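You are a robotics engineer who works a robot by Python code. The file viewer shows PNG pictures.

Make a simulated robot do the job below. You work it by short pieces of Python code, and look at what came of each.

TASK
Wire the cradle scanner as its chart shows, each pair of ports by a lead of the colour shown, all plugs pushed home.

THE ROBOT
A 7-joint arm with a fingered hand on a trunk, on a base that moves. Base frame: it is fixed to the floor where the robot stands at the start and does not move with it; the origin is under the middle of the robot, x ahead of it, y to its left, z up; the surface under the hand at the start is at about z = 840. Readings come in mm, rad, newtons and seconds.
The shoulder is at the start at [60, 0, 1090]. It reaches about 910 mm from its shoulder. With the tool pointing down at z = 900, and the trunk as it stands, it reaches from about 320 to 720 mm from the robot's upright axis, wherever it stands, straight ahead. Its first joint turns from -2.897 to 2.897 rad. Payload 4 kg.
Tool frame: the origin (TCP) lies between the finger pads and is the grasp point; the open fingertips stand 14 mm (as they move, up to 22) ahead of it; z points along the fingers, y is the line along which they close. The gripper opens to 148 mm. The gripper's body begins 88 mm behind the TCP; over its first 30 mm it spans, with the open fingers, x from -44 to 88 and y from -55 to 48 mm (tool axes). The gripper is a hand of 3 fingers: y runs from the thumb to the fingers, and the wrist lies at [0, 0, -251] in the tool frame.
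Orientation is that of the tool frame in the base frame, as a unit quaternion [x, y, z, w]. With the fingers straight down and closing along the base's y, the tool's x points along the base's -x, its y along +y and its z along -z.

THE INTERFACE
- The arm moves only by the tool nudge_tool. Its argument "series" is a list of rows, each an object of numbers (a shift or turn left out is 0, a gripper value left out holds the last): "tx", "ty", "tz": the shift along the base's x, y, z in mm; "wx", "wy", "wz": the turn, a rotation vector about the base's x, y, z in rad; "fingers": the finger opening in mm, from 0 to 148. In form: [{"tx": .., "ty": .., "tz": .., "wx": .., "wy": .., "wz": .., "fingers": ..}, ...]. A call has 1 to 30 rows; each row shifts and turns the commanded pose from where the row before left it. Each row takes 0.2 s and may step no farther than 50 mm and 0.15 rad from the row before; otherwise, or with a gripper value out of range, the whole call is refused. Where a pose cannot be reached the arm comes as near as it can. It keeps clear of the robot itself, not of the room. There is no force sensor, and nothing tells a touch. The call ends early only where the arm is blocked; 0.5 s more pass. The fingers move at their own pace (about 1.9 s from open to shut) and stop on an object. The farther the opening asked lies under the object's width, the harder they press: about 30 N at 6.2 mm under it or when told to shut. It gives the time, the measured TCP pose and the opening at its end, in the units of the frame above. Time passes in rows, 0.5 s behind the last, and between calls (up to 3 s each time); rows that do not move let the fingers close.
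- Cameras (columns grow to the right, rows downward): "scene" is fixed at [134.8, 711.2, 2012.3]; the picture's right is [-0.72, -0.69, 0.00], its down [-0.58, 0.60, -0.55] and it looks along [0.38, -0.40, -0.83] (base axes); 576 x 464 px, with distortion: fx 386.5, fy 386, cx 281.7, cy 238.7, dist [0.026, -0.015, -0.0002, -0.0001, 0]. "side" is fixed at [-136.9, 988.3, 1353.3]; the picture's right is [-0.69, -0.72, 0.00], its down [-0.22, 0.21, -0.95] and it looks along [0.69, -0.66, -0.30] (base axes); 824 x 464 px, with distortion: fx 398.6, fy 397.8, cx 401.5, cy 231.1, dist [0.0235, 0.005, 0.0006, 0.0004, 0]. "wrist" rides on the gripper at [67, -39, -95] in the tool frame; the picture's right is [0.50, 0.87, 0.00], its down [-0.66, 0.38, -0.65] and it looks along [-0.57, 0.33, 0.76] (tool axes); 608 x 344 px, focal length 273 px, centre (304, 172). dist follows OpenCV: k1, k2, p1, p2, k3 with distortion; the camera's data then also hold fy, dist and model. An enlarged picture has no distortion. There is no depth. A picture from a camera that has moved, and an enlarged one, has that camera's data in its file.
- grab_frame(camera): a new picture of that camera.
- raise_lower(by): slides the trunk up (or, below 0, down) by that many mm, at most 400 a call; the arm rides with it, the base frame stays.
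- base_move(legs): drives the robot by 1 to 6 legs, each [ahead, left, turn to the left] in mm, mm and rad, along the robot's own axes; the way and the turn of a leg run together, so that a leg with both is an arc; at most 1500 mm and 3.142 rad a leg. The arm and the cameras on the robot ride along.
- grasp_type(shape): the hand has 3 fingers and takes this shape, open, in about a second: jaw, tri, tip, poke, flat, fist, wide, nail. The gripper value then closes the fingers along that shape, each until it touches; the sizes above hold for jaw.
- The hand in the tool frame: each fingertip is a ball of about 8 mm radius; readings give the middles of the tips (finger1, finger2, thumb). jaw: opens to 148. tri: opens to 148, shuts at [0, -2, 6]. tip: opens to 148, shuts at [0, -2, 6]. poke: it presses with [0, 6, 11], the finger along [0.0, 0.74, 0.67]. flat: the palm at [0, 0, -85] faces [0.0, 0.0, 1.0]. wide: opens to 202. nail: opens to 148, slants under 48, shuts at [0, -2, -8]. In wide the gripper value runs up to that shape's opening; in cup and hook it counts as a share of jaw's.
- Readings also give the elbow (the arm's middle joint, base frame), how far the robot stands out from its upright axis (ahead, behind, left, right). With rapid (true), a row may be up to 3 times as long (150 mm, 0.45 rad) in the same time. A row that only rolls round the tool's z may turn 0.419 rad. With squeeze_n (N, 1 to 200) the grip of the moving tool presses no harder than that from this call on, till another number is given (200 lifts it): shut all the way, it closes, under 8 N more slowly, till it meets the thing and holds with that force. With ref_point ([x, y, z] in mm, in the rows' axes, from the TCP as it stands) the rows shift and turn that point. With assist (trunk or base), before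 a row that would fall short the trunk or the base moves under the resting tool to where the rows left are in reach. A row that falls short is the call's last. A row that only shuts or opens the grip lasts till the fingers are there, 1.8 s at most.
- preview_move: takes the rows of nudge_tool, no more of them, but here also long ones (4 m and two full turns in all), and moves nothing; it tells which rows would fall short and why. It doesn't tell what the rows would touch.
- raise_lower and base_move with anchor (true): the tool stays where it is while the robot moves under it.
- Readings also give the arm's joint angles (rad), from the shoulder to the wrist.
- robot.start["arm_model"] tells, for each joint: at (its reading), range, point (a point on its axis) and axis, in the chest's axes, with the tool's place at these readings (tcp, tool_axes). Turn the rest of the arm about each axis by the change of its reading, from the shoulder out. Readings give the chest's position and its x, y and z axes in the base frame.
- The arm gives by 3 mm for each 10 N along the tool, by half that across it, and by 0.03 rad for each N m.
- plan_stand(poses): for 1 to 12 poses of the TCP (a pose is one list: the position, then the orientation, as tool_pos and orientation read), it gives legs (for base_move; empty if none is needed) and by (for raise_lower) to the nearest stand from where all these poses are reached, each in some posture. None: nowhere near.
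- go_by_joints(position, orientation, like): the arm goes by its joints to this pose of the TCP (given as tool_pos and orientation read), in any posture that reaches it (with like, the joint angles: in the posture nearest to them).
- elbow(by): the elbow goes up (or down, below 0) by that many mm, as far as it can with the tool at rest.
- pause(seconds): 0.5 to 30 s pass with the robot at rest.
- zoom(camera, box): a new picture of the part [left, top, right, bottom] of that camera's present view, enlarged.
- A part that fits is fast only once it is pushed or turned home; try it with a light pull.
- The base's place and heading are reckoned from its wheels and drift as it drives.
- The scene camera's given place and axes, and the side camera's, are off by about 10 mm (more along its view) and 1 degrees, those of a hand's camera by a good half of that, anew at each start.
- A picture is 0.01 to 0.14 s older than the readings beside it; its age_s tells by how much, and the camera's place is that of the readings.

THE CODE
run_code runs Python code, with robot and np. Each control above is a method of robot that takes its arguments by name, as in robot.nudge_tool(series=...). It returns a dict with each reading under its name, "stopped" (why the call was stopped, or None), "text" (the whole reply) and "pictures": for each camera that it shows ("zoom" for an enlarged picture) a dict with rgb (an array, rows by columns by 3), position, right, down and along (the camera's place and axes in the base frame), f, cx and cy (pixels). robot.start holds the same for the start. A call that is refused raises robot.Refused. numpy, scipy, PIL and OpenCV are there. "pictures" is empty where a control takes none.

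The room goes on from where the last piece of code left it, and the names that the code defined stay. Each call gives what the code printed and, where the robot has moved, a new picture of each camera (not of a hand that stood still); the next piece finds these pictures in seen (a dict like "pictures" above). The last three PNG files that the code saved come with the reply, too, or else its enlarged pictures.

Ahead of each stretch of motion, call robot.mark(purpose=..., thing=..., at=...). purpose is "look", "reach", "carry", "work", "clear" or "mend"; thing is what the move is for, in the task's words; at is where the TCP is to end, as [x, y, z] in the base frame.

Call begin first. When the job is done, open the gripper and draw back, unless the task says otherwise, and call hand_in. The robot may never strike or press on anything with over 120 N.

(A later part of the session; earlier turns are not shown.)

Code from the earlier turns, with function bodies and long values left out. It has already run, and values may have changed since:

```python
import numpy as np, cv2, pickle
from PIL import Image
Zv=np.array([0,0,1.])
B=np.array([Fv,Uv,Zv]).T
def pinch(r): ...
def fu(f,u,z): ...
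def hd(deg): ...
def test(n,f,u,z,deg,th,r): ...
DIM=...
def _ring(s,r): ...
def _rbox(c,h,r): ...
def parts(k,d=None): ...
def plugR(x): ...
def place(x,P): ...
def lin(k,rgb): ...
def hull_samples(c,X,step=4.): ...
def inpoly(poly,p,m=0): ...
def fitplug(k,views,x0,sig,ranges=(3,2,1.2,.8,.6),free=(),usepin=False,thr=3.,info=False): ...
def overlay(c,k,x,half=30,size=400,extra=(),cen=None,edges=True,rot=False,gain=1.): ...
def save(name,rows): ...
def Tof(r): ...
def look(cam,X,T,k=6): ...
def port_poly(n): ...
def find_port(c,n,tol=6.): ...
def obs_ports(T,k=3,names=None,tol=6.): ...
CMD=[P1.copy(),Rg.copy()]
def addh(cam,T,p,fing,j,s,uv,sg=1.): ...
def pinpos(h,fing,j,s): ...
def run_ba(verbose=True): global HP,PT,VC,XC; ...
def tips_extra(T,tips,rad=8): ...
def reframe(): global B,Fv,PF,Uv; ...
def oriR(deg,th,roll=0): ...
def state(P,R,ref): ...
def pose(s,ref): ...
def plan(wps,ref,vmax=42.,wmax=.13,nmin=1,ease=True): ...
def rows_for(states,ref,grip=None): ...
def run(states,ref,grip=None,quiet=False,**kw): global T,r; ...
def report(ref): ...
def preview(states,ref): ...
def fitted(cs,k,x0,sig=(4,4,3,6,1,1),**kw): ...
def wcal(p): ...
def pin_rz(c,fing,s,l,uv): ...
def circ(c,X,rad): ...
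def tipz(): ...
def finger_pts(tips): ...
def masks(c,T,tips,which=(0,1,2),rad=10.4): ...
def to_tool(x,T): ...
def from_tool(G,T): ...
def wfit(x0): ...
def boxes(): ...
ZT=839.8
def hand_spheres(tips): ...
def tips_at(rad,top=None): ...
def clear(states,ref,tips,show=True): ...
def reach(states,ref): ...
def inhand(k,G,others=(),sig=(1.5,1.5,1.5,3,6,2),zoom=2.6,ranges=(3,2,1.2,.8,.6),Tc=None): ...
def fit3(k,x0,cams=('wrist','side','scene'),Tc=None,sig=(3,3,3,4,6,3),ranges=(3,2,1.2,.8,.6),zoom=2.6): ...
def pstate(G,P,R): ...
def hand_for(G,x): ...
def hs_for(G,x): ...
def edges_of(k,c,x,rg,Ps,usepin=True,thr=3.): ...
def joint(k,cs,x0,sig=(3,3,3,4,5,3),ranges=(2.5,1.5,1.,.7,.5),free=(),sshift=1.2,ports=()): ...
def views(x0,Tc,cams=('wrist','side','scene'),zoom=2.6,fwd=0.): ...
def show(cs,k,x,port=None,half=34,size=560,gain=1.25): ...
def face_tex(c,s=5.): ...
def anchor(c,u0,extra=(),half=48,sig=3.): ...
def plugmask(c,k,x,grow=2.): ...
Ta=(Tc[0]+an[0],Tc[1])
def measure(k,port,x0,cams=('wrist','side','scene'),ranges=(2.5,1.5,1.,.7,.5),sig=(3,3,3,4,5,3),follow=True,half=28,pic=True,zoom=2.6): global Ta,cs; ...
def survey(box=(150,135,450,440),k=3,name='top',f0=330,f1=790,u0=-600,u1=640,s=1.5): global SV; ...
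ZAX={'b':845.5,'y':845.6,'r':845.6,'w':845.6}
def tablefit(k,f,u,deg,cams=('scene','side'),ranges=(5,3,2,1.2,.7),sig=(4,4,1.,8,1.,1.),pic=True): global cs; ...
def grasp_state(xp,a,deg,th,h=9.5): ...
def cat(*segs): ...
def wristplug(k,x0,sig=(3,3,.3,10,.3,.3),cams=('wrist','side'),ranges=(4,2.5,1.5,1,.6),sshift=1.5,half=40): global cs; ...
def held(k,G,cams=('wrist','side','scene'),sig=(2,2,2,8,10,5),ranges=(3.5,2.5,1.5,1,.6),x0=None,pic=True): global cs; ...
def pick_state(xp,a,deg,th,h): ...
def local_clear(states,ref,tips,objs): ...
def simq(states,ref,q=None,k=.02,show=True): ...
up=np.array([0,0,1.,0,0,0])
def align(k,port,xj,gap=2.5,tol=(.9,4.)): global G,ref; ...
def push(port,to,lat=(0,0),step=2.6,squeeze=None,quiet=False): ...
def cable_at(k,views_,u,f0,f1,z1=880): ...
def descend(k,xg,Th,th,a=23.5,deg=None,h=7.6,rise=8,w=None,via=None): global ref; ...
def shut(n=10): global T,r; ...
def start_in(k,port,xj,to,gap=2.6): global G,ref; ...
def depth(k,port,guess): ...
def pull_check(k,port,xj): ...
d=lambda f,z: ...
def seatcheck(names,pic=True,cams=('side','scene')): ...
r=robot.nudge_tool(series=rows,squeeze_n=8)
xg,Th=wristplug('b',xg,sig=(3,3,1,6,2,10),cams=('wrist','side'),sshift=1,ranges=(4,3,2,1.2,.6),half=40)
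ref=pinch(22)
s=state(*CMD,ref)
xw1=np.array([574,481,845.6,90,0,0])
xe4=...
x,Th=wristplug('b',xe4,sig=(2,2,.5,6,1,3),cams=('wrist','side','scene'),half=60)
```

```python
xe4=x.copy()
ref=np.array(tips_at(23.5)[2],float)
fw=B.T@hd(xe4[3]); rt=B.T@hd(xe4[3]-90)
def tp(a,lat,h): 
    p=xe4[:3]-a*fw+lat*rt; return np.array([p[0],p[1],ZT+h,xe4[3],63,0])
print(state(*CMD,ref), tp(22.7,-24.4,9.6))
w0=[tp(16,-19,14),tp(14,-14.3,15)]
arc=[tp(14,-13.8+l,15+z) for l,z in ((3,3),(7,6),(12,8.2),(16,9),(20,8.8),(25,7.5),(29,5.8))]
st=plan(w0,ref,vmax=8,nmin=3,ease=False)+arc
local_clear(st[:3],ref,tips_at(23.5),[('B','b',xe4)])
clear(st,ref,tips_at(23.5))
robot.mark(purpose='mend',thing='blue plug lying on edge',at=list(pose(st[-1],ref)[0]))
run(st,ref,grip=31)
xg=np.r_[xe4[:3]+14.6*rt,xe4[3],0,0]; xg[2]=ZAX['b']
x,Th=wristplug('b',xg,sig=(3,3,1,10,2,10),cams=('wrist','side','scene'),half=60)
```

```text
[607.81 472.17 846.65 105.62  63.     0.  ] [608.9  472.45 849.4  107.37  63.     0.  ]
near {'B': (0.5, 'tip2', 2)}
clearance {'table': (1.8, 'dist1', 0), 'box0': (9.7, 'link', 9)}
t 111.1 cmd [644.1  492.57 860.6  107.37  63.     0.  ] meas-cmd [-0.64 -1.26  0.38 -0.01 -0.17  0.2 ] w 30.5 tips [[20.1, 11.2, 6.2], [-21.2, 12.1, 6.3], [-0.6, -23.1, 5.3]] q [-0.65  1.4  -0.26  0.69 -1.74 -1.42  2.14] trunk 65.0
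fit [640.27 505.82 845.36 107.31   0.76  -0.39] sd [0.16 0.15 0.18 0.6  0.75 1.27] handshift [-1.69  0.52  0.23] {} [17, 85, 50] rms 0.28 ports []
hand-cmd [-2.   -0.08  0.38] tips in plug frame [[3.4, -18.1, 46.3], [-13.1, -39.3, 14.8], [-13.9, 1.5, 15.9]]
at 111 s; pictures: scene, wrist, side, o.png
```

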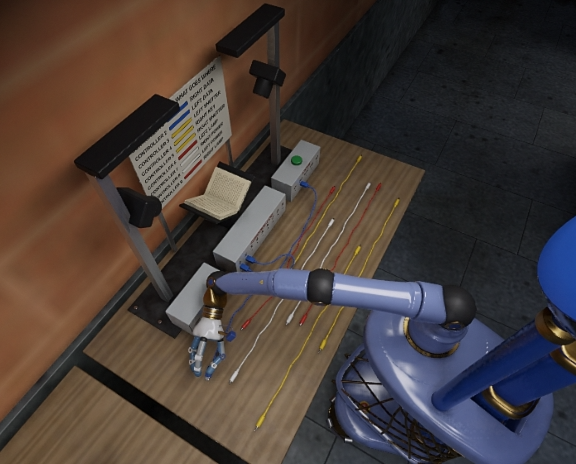

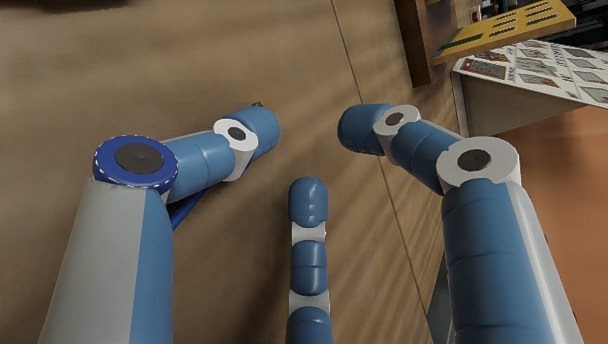

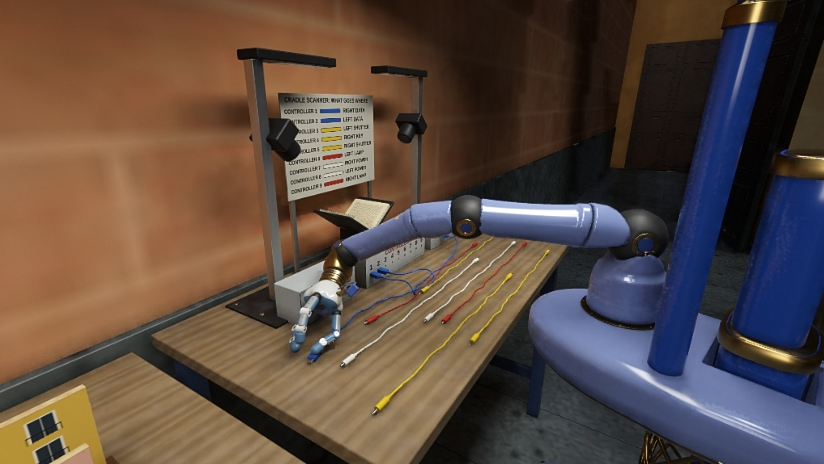

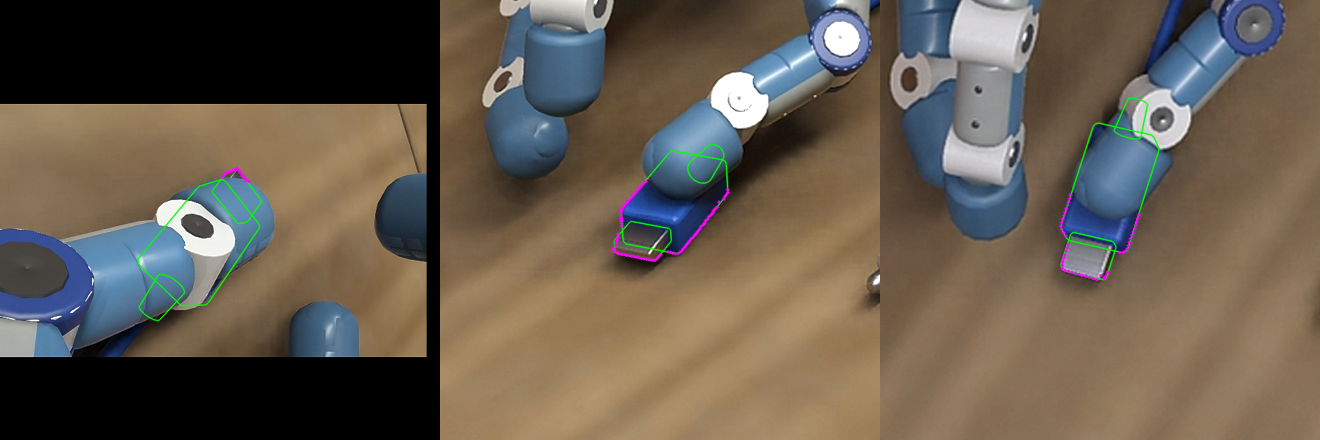

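```python
xg=x.copy(); xg[2]=ZAX['b']; xg[4:]=0
ref=pinch(22)
s=state(*CMD,ref); gs=grasp_state(xg,23.5,xg[3],63,7.6)
off=np.r_[B.T@(Th[0]-CMD[0]),0,0,0]
tg=gs+[0,0,13,0,0,0]-off*.6
mid=(s+tg)/2; mid[2]=s[2]+3
st=plan([mid,tg],ref,vmax=9,nmin=4); clear(st,ref,tips_at(22))
robot.mark(purpose='reach',thing='blue plug',at=list(pose(gs,ref)[0]))
run(st,ref,grip=28)
x,Th=wristplug('b',xg,sig=(2,2,1,5,2,5),cams=('wrist','side','scene'),half=50)
```

```text
clearance {'box0': (11.1, 'link', 0), 'table': (11.2, 'dist1', 5)}
t 112.4 cmd [648.45 483.44 860.17 107.31  63.     0.  ] meas-cmd [ 2.06 -0.2  -0.5   0.1  -0.08  0.07] w 26.5 tips [[18.4, 11.6, 5.9], [-19.5, 11.1, 6.8], [0.2, -21.8, 6.1]] q [-0.65  1.32 -0.26  0.87 -1.73 -1.41  2.03] trunk 65.0
fit [640.45 505.82 845.2  106.28   0.27   0.  ] sd [0.14 0.12 0.16 0.27 0.36 0.92] handshift [-0.66 -0.58  1.54] {} [110, 106, 73] rms 0.30 ports []
hand-cmd [ 0.38 -0.67  1.29] tips in plug frame [[-9.4, -2.2, 45.5], [-23.5, -20.9, 15.7], [-24.6, 17.4, 16.6]]
at 112 s; pictures: scene, wrist, side, o.png
```

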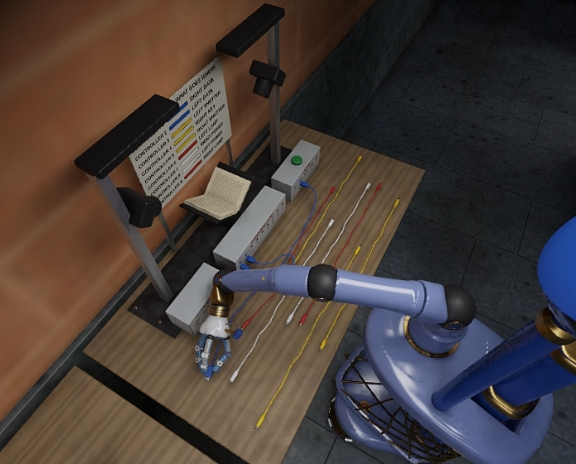

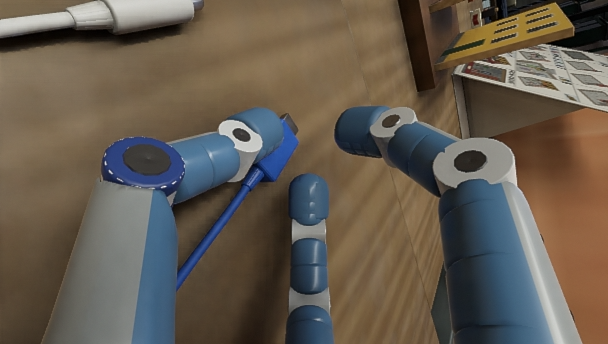

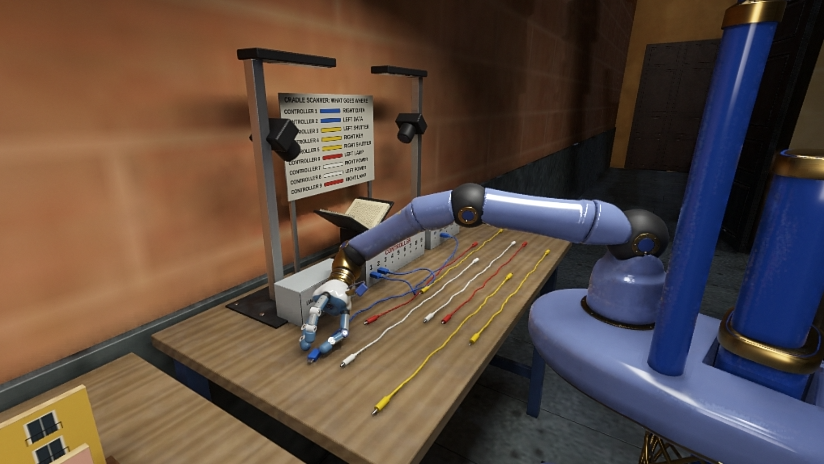

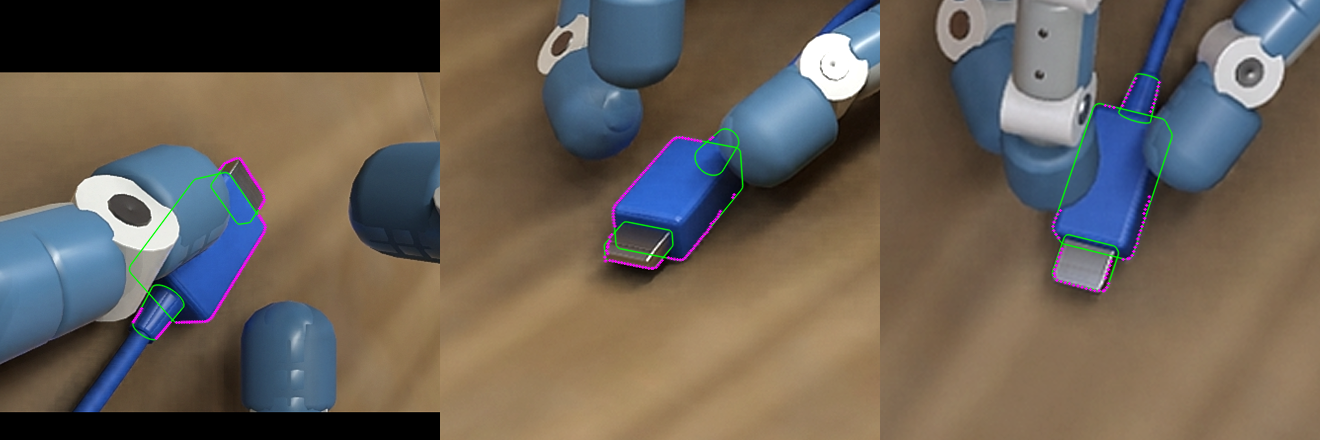

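```python
xg=x.copy(); xg[2]=ZAX['b']; xg[4:]=0
xg2=xg.copy(); xg2[:3]+=0.8*(B.T@hd(xg[3]+90))
x,Th=descend('b',xg2,Th,63,rise=7,h=7.6)
```

```text
clearance {'box0': (12.0, 'wrist', 3), 'table': (-2.6, 'dist1', 3)}
t 113.4 cmd [645.97 483.57 846.36 106.28  63.     0.  ] meas-cmd [-0.6   1.35  2.81  0.26 -0.06  0.03] w 26.5 tips [[18.4, 11.6, 5.9], [-18.3, 10.5, 6.8], [0.0, -21.5, 5.5]] q [-0.66  1.32 -0.25  0.91 -1.72 -1.38  2.  ] trunk 65.0
fit [639.89 505.59 845.49 105.79  -0.37  -0.2 ] sd [0.9  0.9  0.2  0.39 0.37 0.45] handshift [-0.82 -0.01  1.22] {} [134] rms 0.31 ports []
hand-cmd [-1.12  0.67  2.62] tips in plug frame [[-7.3, 0.3, 32.6], [-20.8, -17.2, 3.3], [-22.5, 19.6, 3.9]]
at 113 s; pictures: scene, wrist, side, o.png
```

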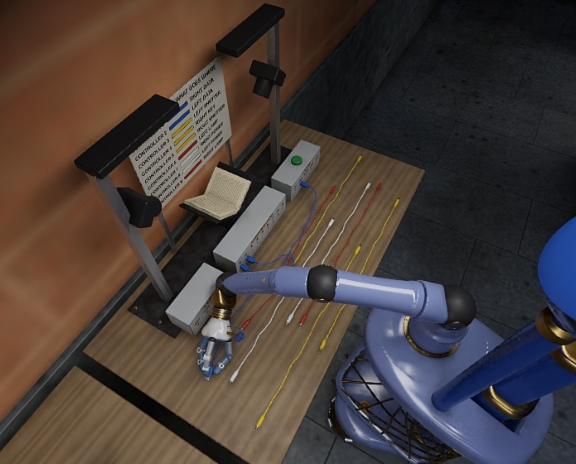

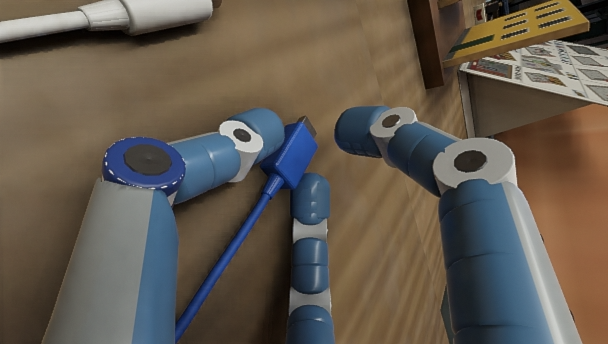

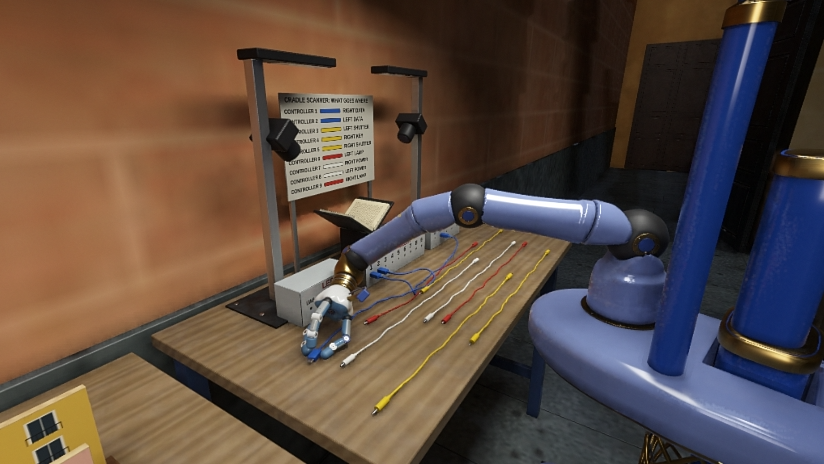

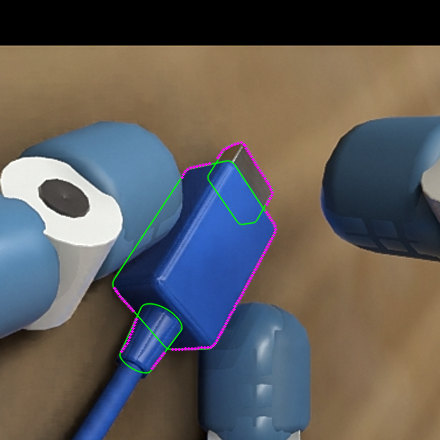

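```python
s=state(*CMD,ref); run([s+np.r_[-1.3*(B.T@hd(s[3]))+0.6*(B.T@hd(s[3]-90)),0,0,0]],ref,quiet=True) if False else None
shut(10)
x,G=held('b',None,x0=x)
```

```text
shut: w 14.3 [[6.3, 1.8, 6.3], [-14.6, 10.8, 6.3], [0.3, -17.6, 6.4]]
fit [640.18 506.35 845.54 108.13  -0.08  -0.19] sd [0.15 0.14 0.18 0.43 0.49 1.07] handshift [-0.66  0.63  1.68] {} [89, 60, 62] rms 0.33 ports []
change [0.29 0.76 0.05 2.34 0.29 0.01] tips in plug frame [[-14.4, 2.9, 17.6], [-21.1, -15.1, 5.4], [-20.6, 17.0, 4.4]]
at 114 s; pictures: scene, wrist, side, o.png
```

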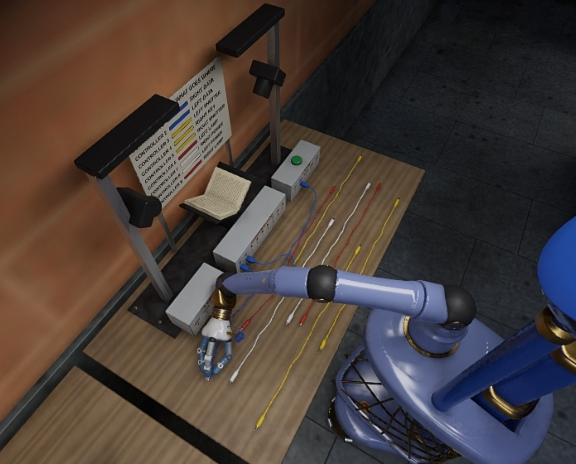

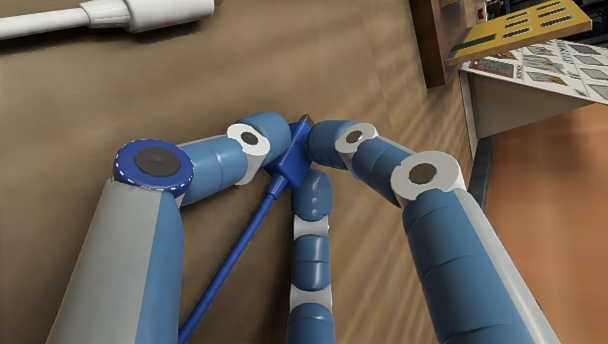

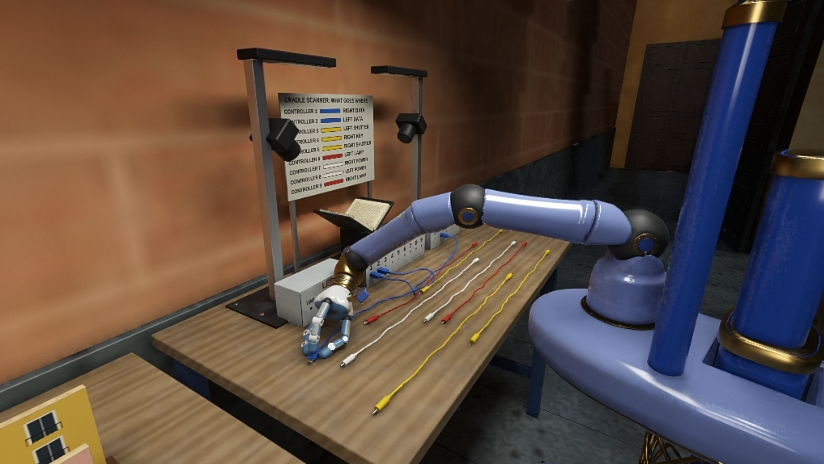

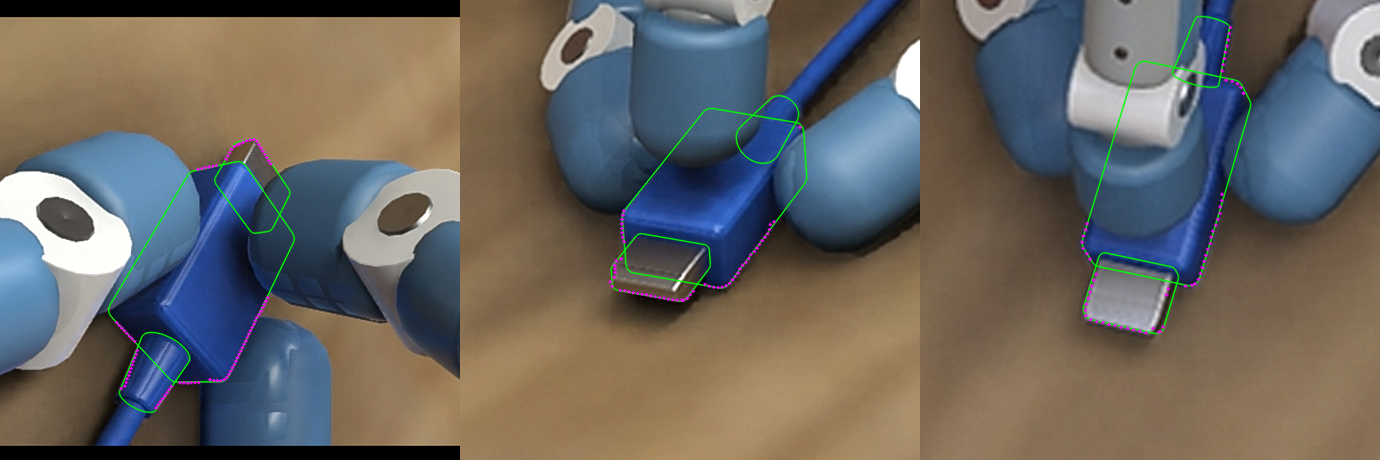

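```python
ref=G[0]
s=state(*CMD,ref); port='LDATA'
hs=hs_for(G,np.r_[PF[port]-[DIM['b']['Lp']+11,0,0],0,0,0]); print(s,hs)
robot.mark(purpose='carry',thing='blue plug to LEFT DATA',at=list(pose(hs,ref)[0]))
st=plan([s+[0,-1,5,0,0,0],s+[1,-8,15,-2,0,0]],ref,vmax=8,nmin=3)
run(st,ref,squeeze_n=8)
x,G=held('b',G)
```

```text
[640.61 505.55 844.11 106.28  63.     0.  ] [729.55 256.66 879.08  -1.66  62.94   0.27]
t 116.0 cmd [641.61 497.55 859.11 104.28  63.     0.  ] meas-cmd [-0.46 -0.47  1.21  0.19  0.01  0.07] w 15.1 tips [[2.0, 0.5, 3.1], [-12.8, 8.4, 4.9], [0.2, -17.2, 4.5]] q [-0.65  1.25 -0.25  1.01 -1.71 -1.37  1.97] trunk 65.0
fit [641.08 496.79 861.68 105.98  -0.03  -3.04] sd [0.15 0.14 0.17 0.43 0.47 1.03] handshift [-0.15 -0.01  1.18] {} [80, 58, 67] rms 0.34 ports []
change [-0.25 -0.52  1.96 -0.15 -0.09 -2.84] tips in plug frame [[-18.8, 1.1, 14.4], [-21.6, -12.6, 4.9], [-21.9, 16.1, 5.3]]
at 116 s; pictures: scene, wrist, side, o.png
```

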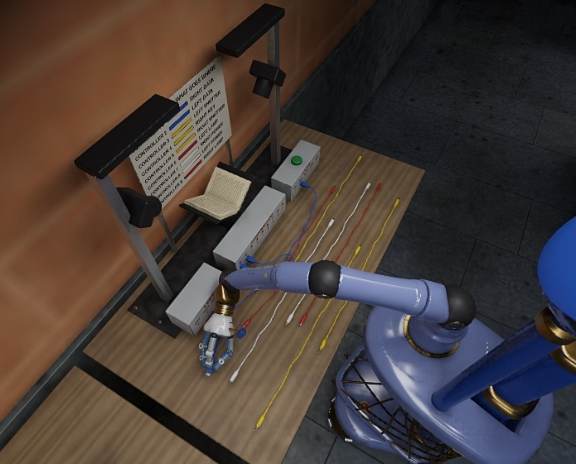

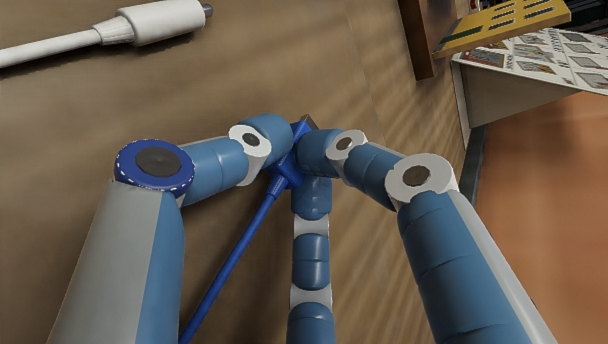

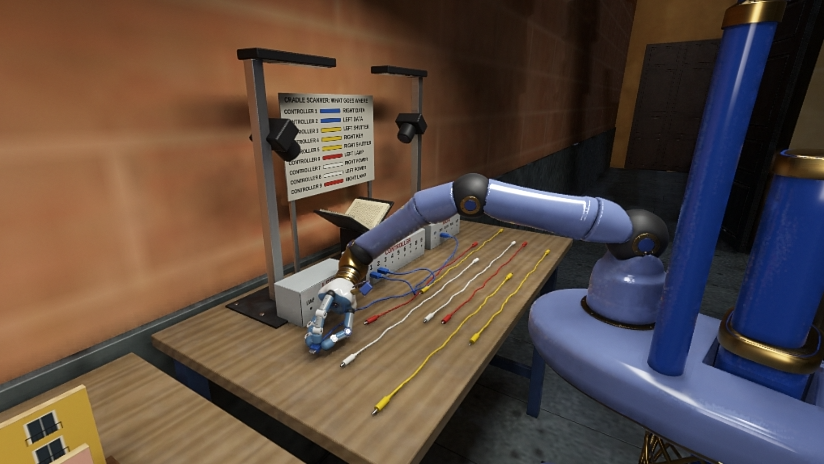

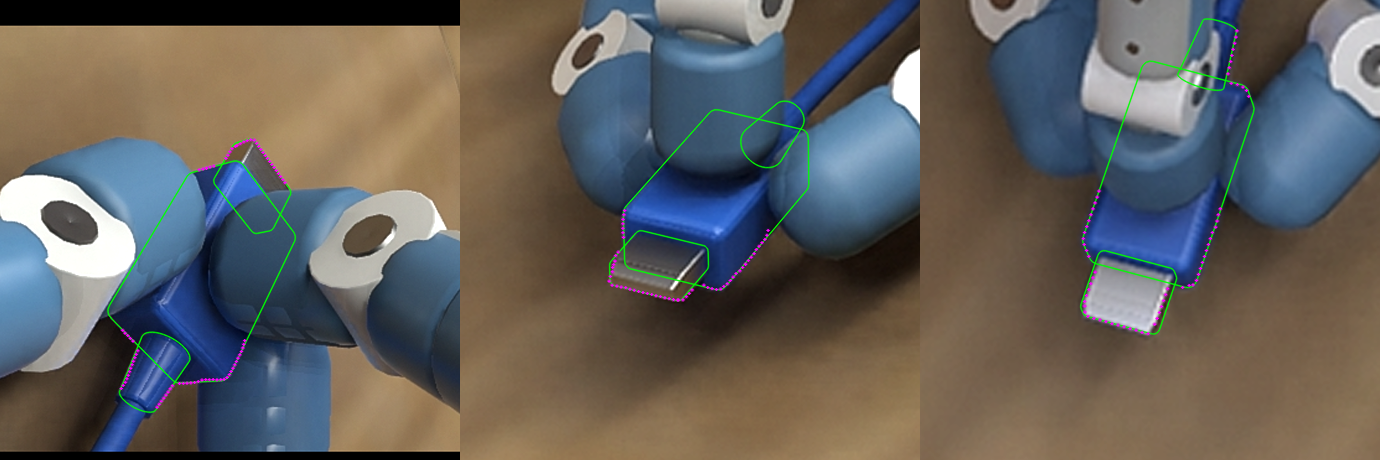

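```python
G=(G[0]*.5+to_tool(x,CMD)[0]*.5,G[1]); ref=G[0]
hs=hs_for(G,np.r_[PF[port]-[DIM['b']['Lp']+11,0,0],0,0,0]); print(hs)
st=plan([[652,455,882,86,63,0],[682,350,890,40,63,1],[712,272,882,5,63,hs[5]],hs],ref,vmax=32,wmax=.11)
print(len(st)); clear(st,ref,r['fingertips']); q=simq(st[::3]+[st[-1]],ref,k=0)
```

```text
[729.55 256.66 879.08  -1.51  62.95   3.11]
20
clearance {'table': (18.1, 'dist1', 0)}
[[102.58  63.    -0.65   1.22  -0.25   1.08  -1.69  -1.34   1.94   0.  ]
 [ 86.33  63.    -0.64   1.01  -0.23   1.5   -1.5   -1.16   1.79   0.  ]
 [ 68.14  63.    -0.62   0.86  -0.21   1.81  -1.19  -1.     1.62   0.  ]
 [ 49.96  63.    -0.65   0.78  -0.2    2.02  -0.79  -0.92   1.45   0.  ]
 [ 31.78  63.    -0.74   0.74  -0.22   2.14  -0.35  -0.88   1.33   0.  ]
 [ 13.64  63.    -0.86   0.75  -0.25   2.16   0.1   -0.83   1.26   0.  ]
 [ -0.5   62.96  -0.95   0.81  -0.31   2.06   0.46  -0.73   1.19   0.  ]
 [ -1.51  62.95  -0.96   0.82  -0.32   2.04   0.49  -0.72   1.18   0.  ]]
at 116 s; pictures: none, as the robot has not moved
```

```python
run(st,ref)
xj=measure('b',port,from_tool(G,CMD),sig=(3,3,3,6,6,4),ranges=(3,2,1.5,1,.7,.5))
```

```text
t 120.5 cmd [729.55 256.66 879.08  -1.51  62.95   3.11] meas-cmd [ 0.43  1.25 -0.58  0.04 -0.17  0.06] w 15.2 tips [[3.0, 1.0, 3.5], [-14.2, 8.3, 5.1], [0.6, -15.9, 5.2]] q [-1.02  0.83 -0.39  2.04  0.46 -0.69  1.24] trunk 65.0
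anchor [0.36 2.33 0.  ] sd [0.18 0.1  0.13] corr 0.99 3462
fit [729.77 258.27 876.52  -0.57  -3.46   4.27] sd [0.26 0.21 0.28 0.44 0.56 1.5 ] handshift [ 0.02 -0.24  0.04] {} [69, 20, 45] rms 0.34 ports ['LDATA']
front-port [-19.38   1.6   -2.56] tip-port [-10.79   1.52  -3.08] hand-cmd [0.38 2.09 0.04]
at 121 s; pictures: scene, wrist, side, o.png
```

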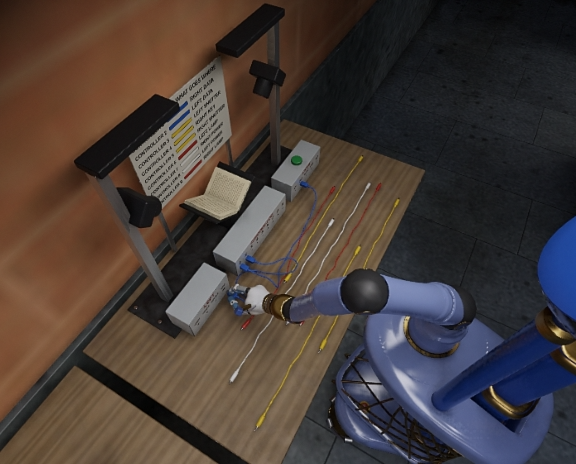

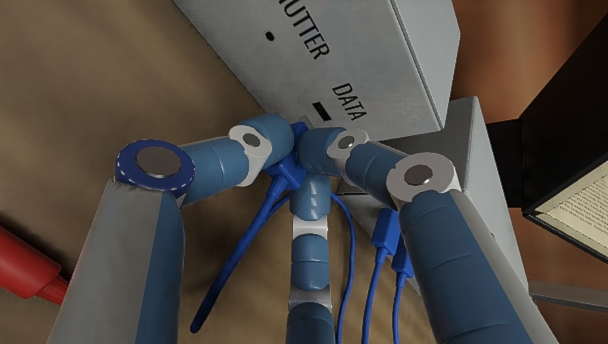

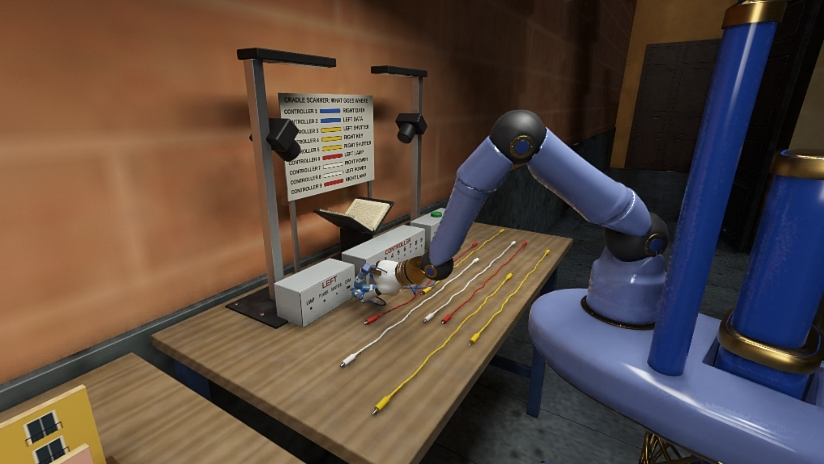

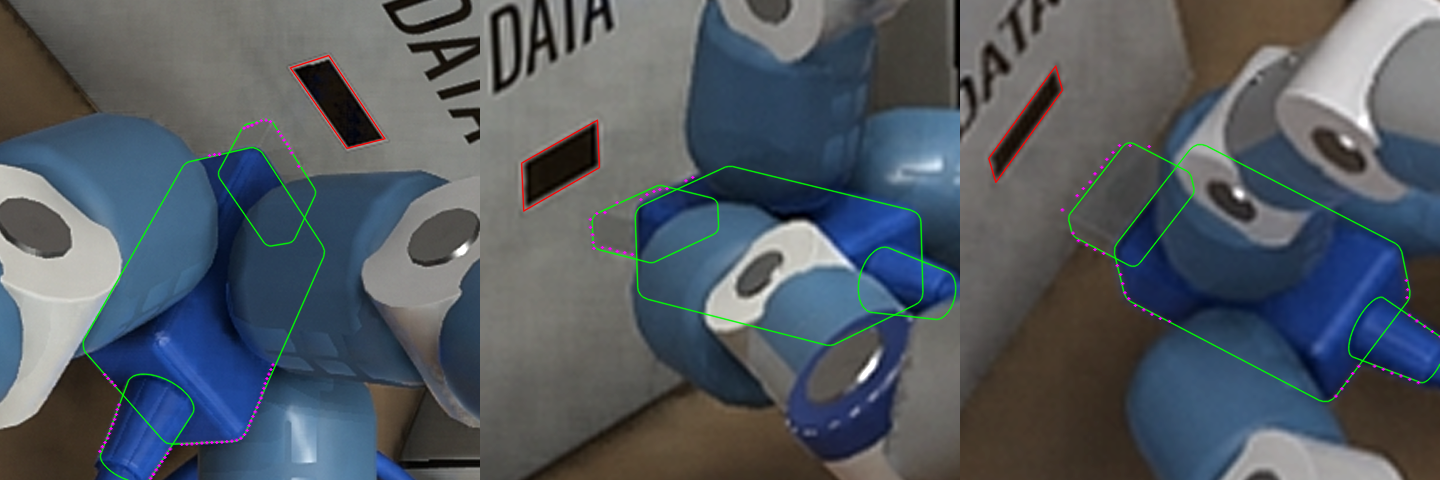

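```python
xj,ok=start_in('b',port,xj,-2.5)
if ok: xj=depth('b',port,5)
```

```text
anchor [0.25 1.41 0.52] sd [0.19 0.11 0.13] corr 0.99 2234
fit [737.73 255.76 878.66  -0.8   -3.19  -0.91] sd [0.21 0.22 0.23 0.37 0.34 1.  ] handshift [ 0.03 -0.02  0.13] {} [79, 28, 45] rms 0.31 ports []
front-port [-11.41  -0.9   -0.42] tip-port [-2.83 -1.02 -0.9 ] hand-cmd [0.29 1.39 0.64]
anchor [0.58 2.26 0.46] sd [0.18 0.11 0.12] corr 0.99 2192
fit [737.79 257.3  879.35  -0.96  -3.15  -1.21] sd [0.23 0.22 0.22 0.36 0.33 0.99] handshift [-0.19 -0.16  0.03] {} [78, 28, 50] rms 0.33 ports []
front-port [-11.36   0.63   0.27] tip-port [-2.77  0.49 -0.2 ] hand-cmd [0.39 2.09 0.5 ]
t 125.4 cmd [746.65 256.95 879.49  -0.75  66.47  -1.11] meas-cmd [-1.15  1.12  2.14  0.01 -0.38 -0.03] w 15.1 tips [[0.7, 0.5, 1.7], [-12.9, 9.6, 5.9], [0.2, -16.0, 5.1]] q [-1.05  0.88 -0.43  1.99  0.51 -0.72  1.18] trunk 65.0
anchor [-1.35  2.22  1.18] sd [0.18 0.11 0.13] corr 0.99 1962
fit [742.6  256.84 879.89  -0.43  -6.1   -2.26] sd [0.34 0.37 0.51 0.77 1.07 1.29] handshift [ 0.05 -0.03  0.03] {} [47, 5, 31] rms 0.37 ports []
front-port [-6.55  0.18  0.81] tip-port [ 2.01  0.12 -0.11] hand-cmd [-2.35  2.19  1.2 ]
at 125 s; pictures: scene, wrist, side, o.png
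```

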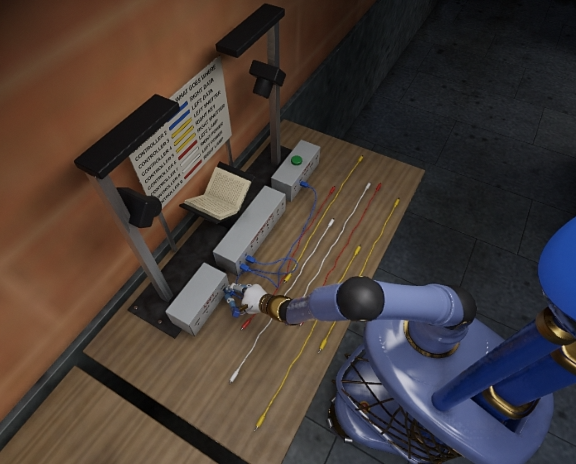

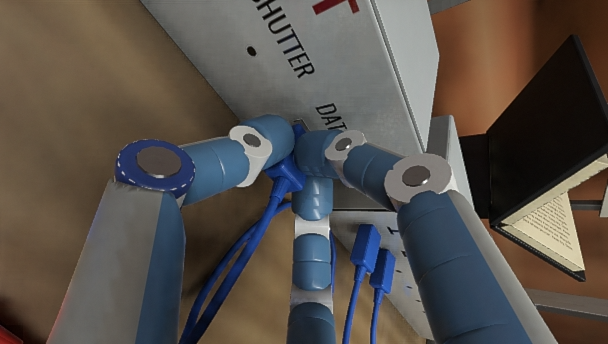

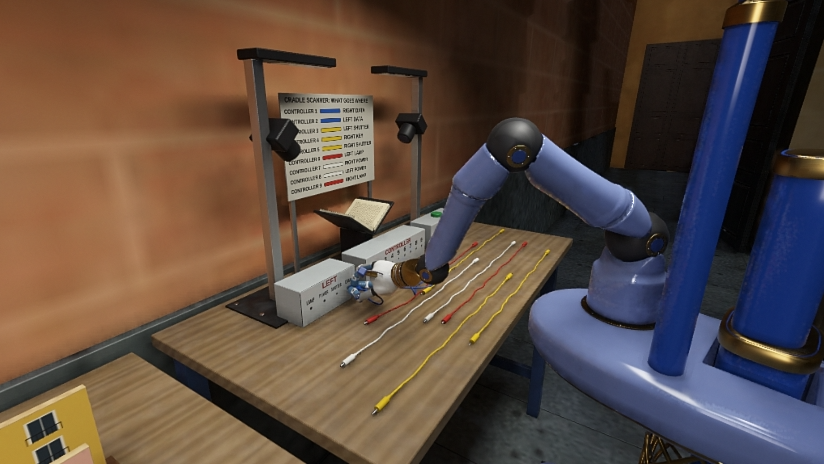

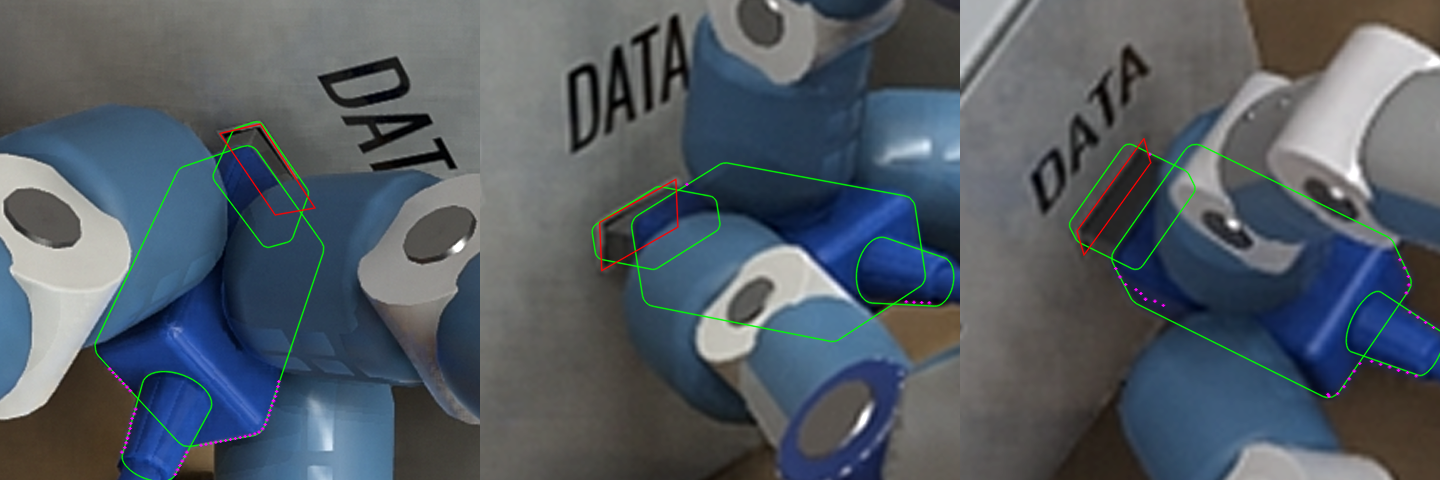

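```python
push(port,3.5,lat=(0,-1.5),squeeze=13)
xj=depth('b',port,3)
print(((np.array(r['fingertips'])@Ta[1].T+Ta[0]-B@xj[:3])@plugR(xj)).round(1).tolist())
```

```text
t 126.4 cmd [752.65 256.95 877.99  -0.75  66.47  -1.11] meas-cmd [-4.19  2.06  1.77  0.02 -0.55  0.08] w 15.6 tips [[0.0, 0.8, 1.9], [-12.7, 9.0, 4.0], [0.2, -16.0, 5.1]] q [-1.04  0.89 -0.42  1.98  0.51 -0.71  1.17] trunk 65.0
anchor [-1.33  2.86  1.73] sd [0.18 0.11 0.13] corr 0.99 1768
fit [744.27 256.85 879.41  -2.6   -3.57  -1.24] sd [0.3  0.44 0.6  0.78 1.07 1.29] handshift [ 0.02 -0.08  0.05] {} [49, 5, 28] rms 0.27 ports []
front-port [-4.87  0.18  0.33] tip-port [ 3.7  -0.21 -0.21] hand-cmd [-5.36  2.78  1.78]
[[-19.4, 0.9, 13.6], [-19.4, -12.6, 6.4], [-19.8, 15.5, 4.8]]
at 126 s; pictures: scene, wrist, side, o.png
```

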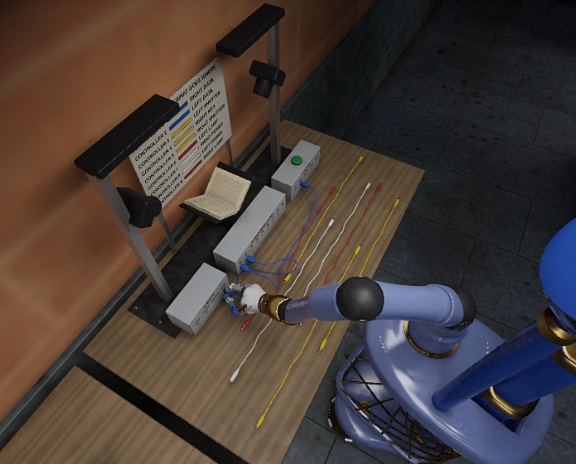

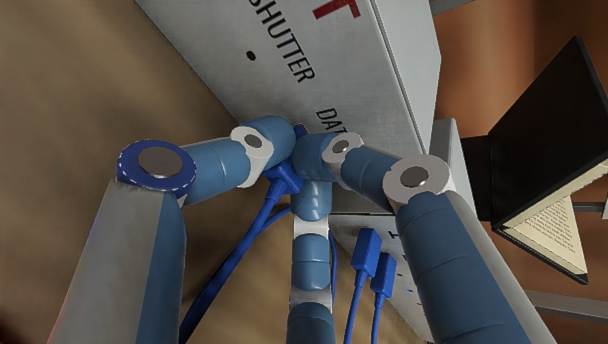

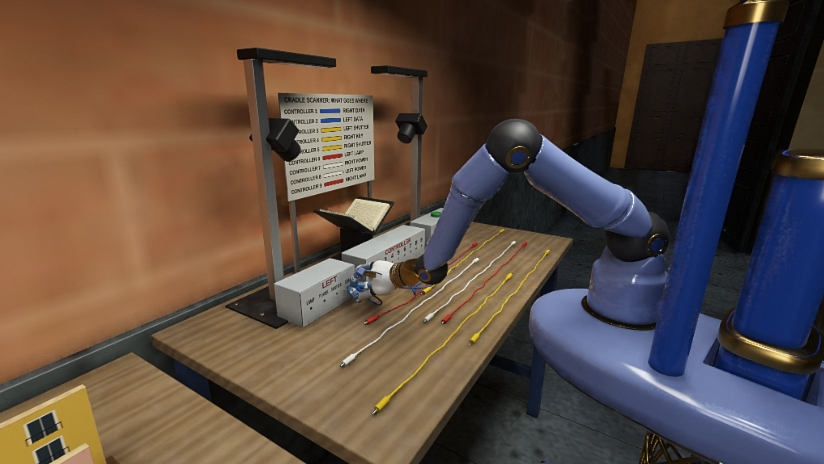

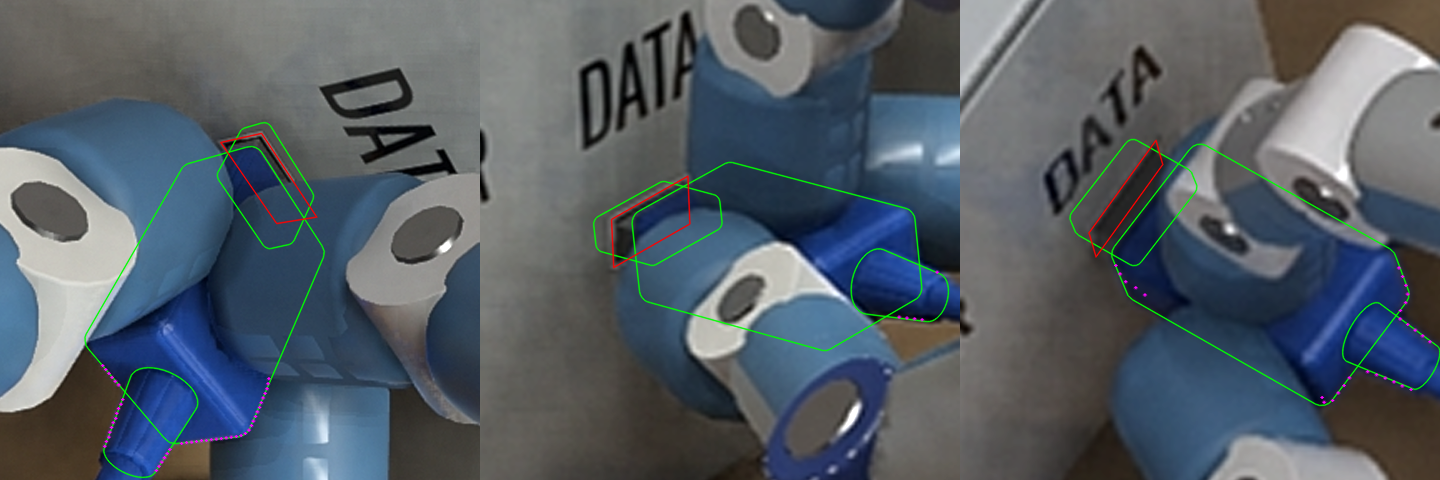

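```python
push(port,7.5,lat=(-1.0,-0.8),squeeze=14,step=2.0)
xj=depth('b',port,2)
print(((np.array(r['fingertips'])@Ta[1].T+Ta[0]-B@xj[:3])@plugR(xj)).round(1).tolist())
```

```text
t 127.5 cmd [756.65 255.95 877.19  -0.75  66.47  -1.11] meas-cmd [-3.91  0.81  1.46  0.11 -0.57  0.02] w 15.6 tips [[0.0, 0.8, 1.9], [-13.0, 9.3, 4.6], [0.3, -14.9, 4.4]] q [-1.03  0.9  -0.42  1.96  0.5  -0.71  1.17] trunk 65.0
anchor [-1.09  2.8   1.85] sd [0.17 0.1  0.14] corr 0.99 1462
fit [748.95 256.39 879.15  -0.88  -2.38  -0.98] sd [0.3  0.4  0.59 0.77 1.07 1.38] handshift [ 0.1  -0.1   0.16] {} [47, 6, 28] rms 0.23 ports []
front-port [-0.2  -0.28  0.07] tip-port [ 8.39 -0.41 -0.29] hand-cmd [-4.76  2.7   2.  ]
[[-19.1, 0.9, 13.7], [-19.2, -13.0, 6.2], [-19.7, 14.6, 5.7]]
at 128 s; pictures: scene, wrist, side, o.png
```

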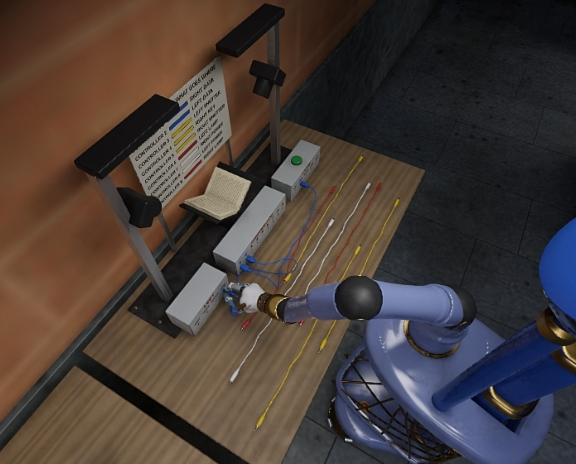

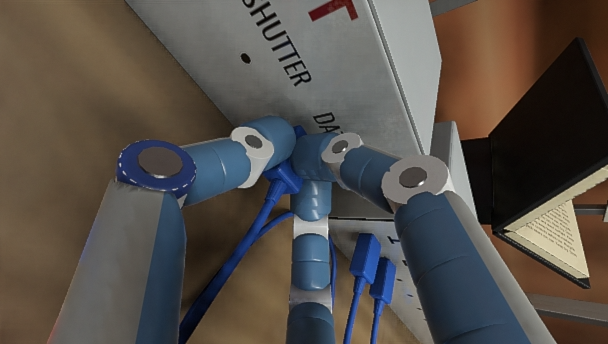

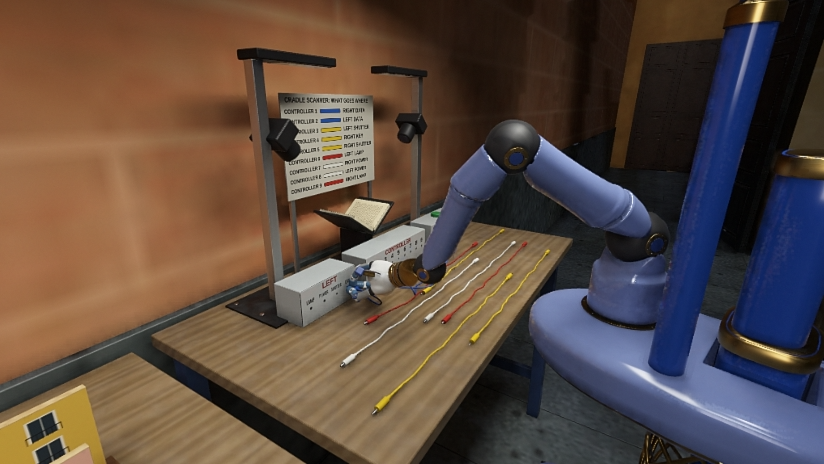

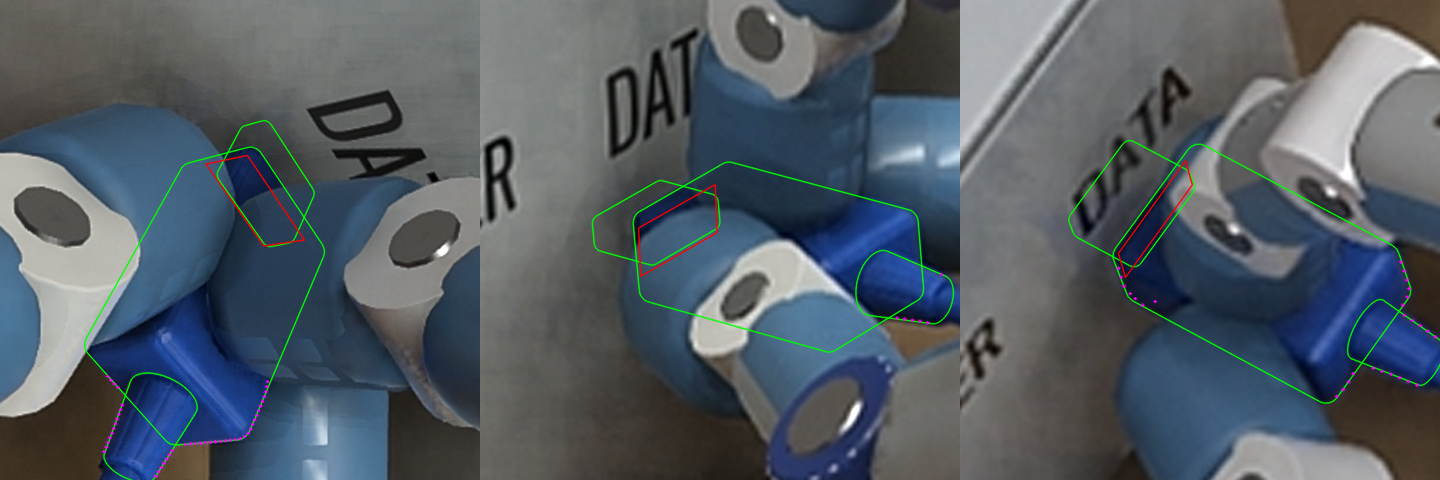

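```python
s=state(*CMD,ref)
run([s+[1.0,0,0,0,0,0],s+[1.0,0,0,0,0,0],s+[-1.5,.1,.2,0,0,0],s+[-4.2,.3,.5,0,0,0],s+[-7.0,.4,.6,0,0,0]],ref)
xj=depth('b',port,.1)
```

```text
t 129.4 cmd [749.65 256.35 877.79  -0.75  66.47  -1.11] meas-cmd [ 0.75  0.06  0.59 -0.14 -0.25 -0.05] w 15.6 tips [[1.5, 0.2, 1.3], [-12.9, 9.7, 4.6], [-1.2, -15.9, 5.7]] q [-1.03  0.9  -0.42  1.97  0.51 -0.72  1.17] trunk 65.0
anchor [-0.05  2.1   0.56] sd [0.18 0.1  0.13] corr 0.99 1432
fit [749.14 256.33 878.99  -0.16  -1.46  -0.93] sd [0.29 0.31 0.54 0.65 1.02 1.34] handshift [ 0.05 -0.15  0.14] {} [51, 6, 29] rms 0.24 ports []
front-port [-0.01 -0.33 -0.09] tip-port [ 8.59 -0.35 -0.31] hand-cmd [0.82 1.95 0.71]
at 129 s; pictures: scene, wrist, side, o.png
```

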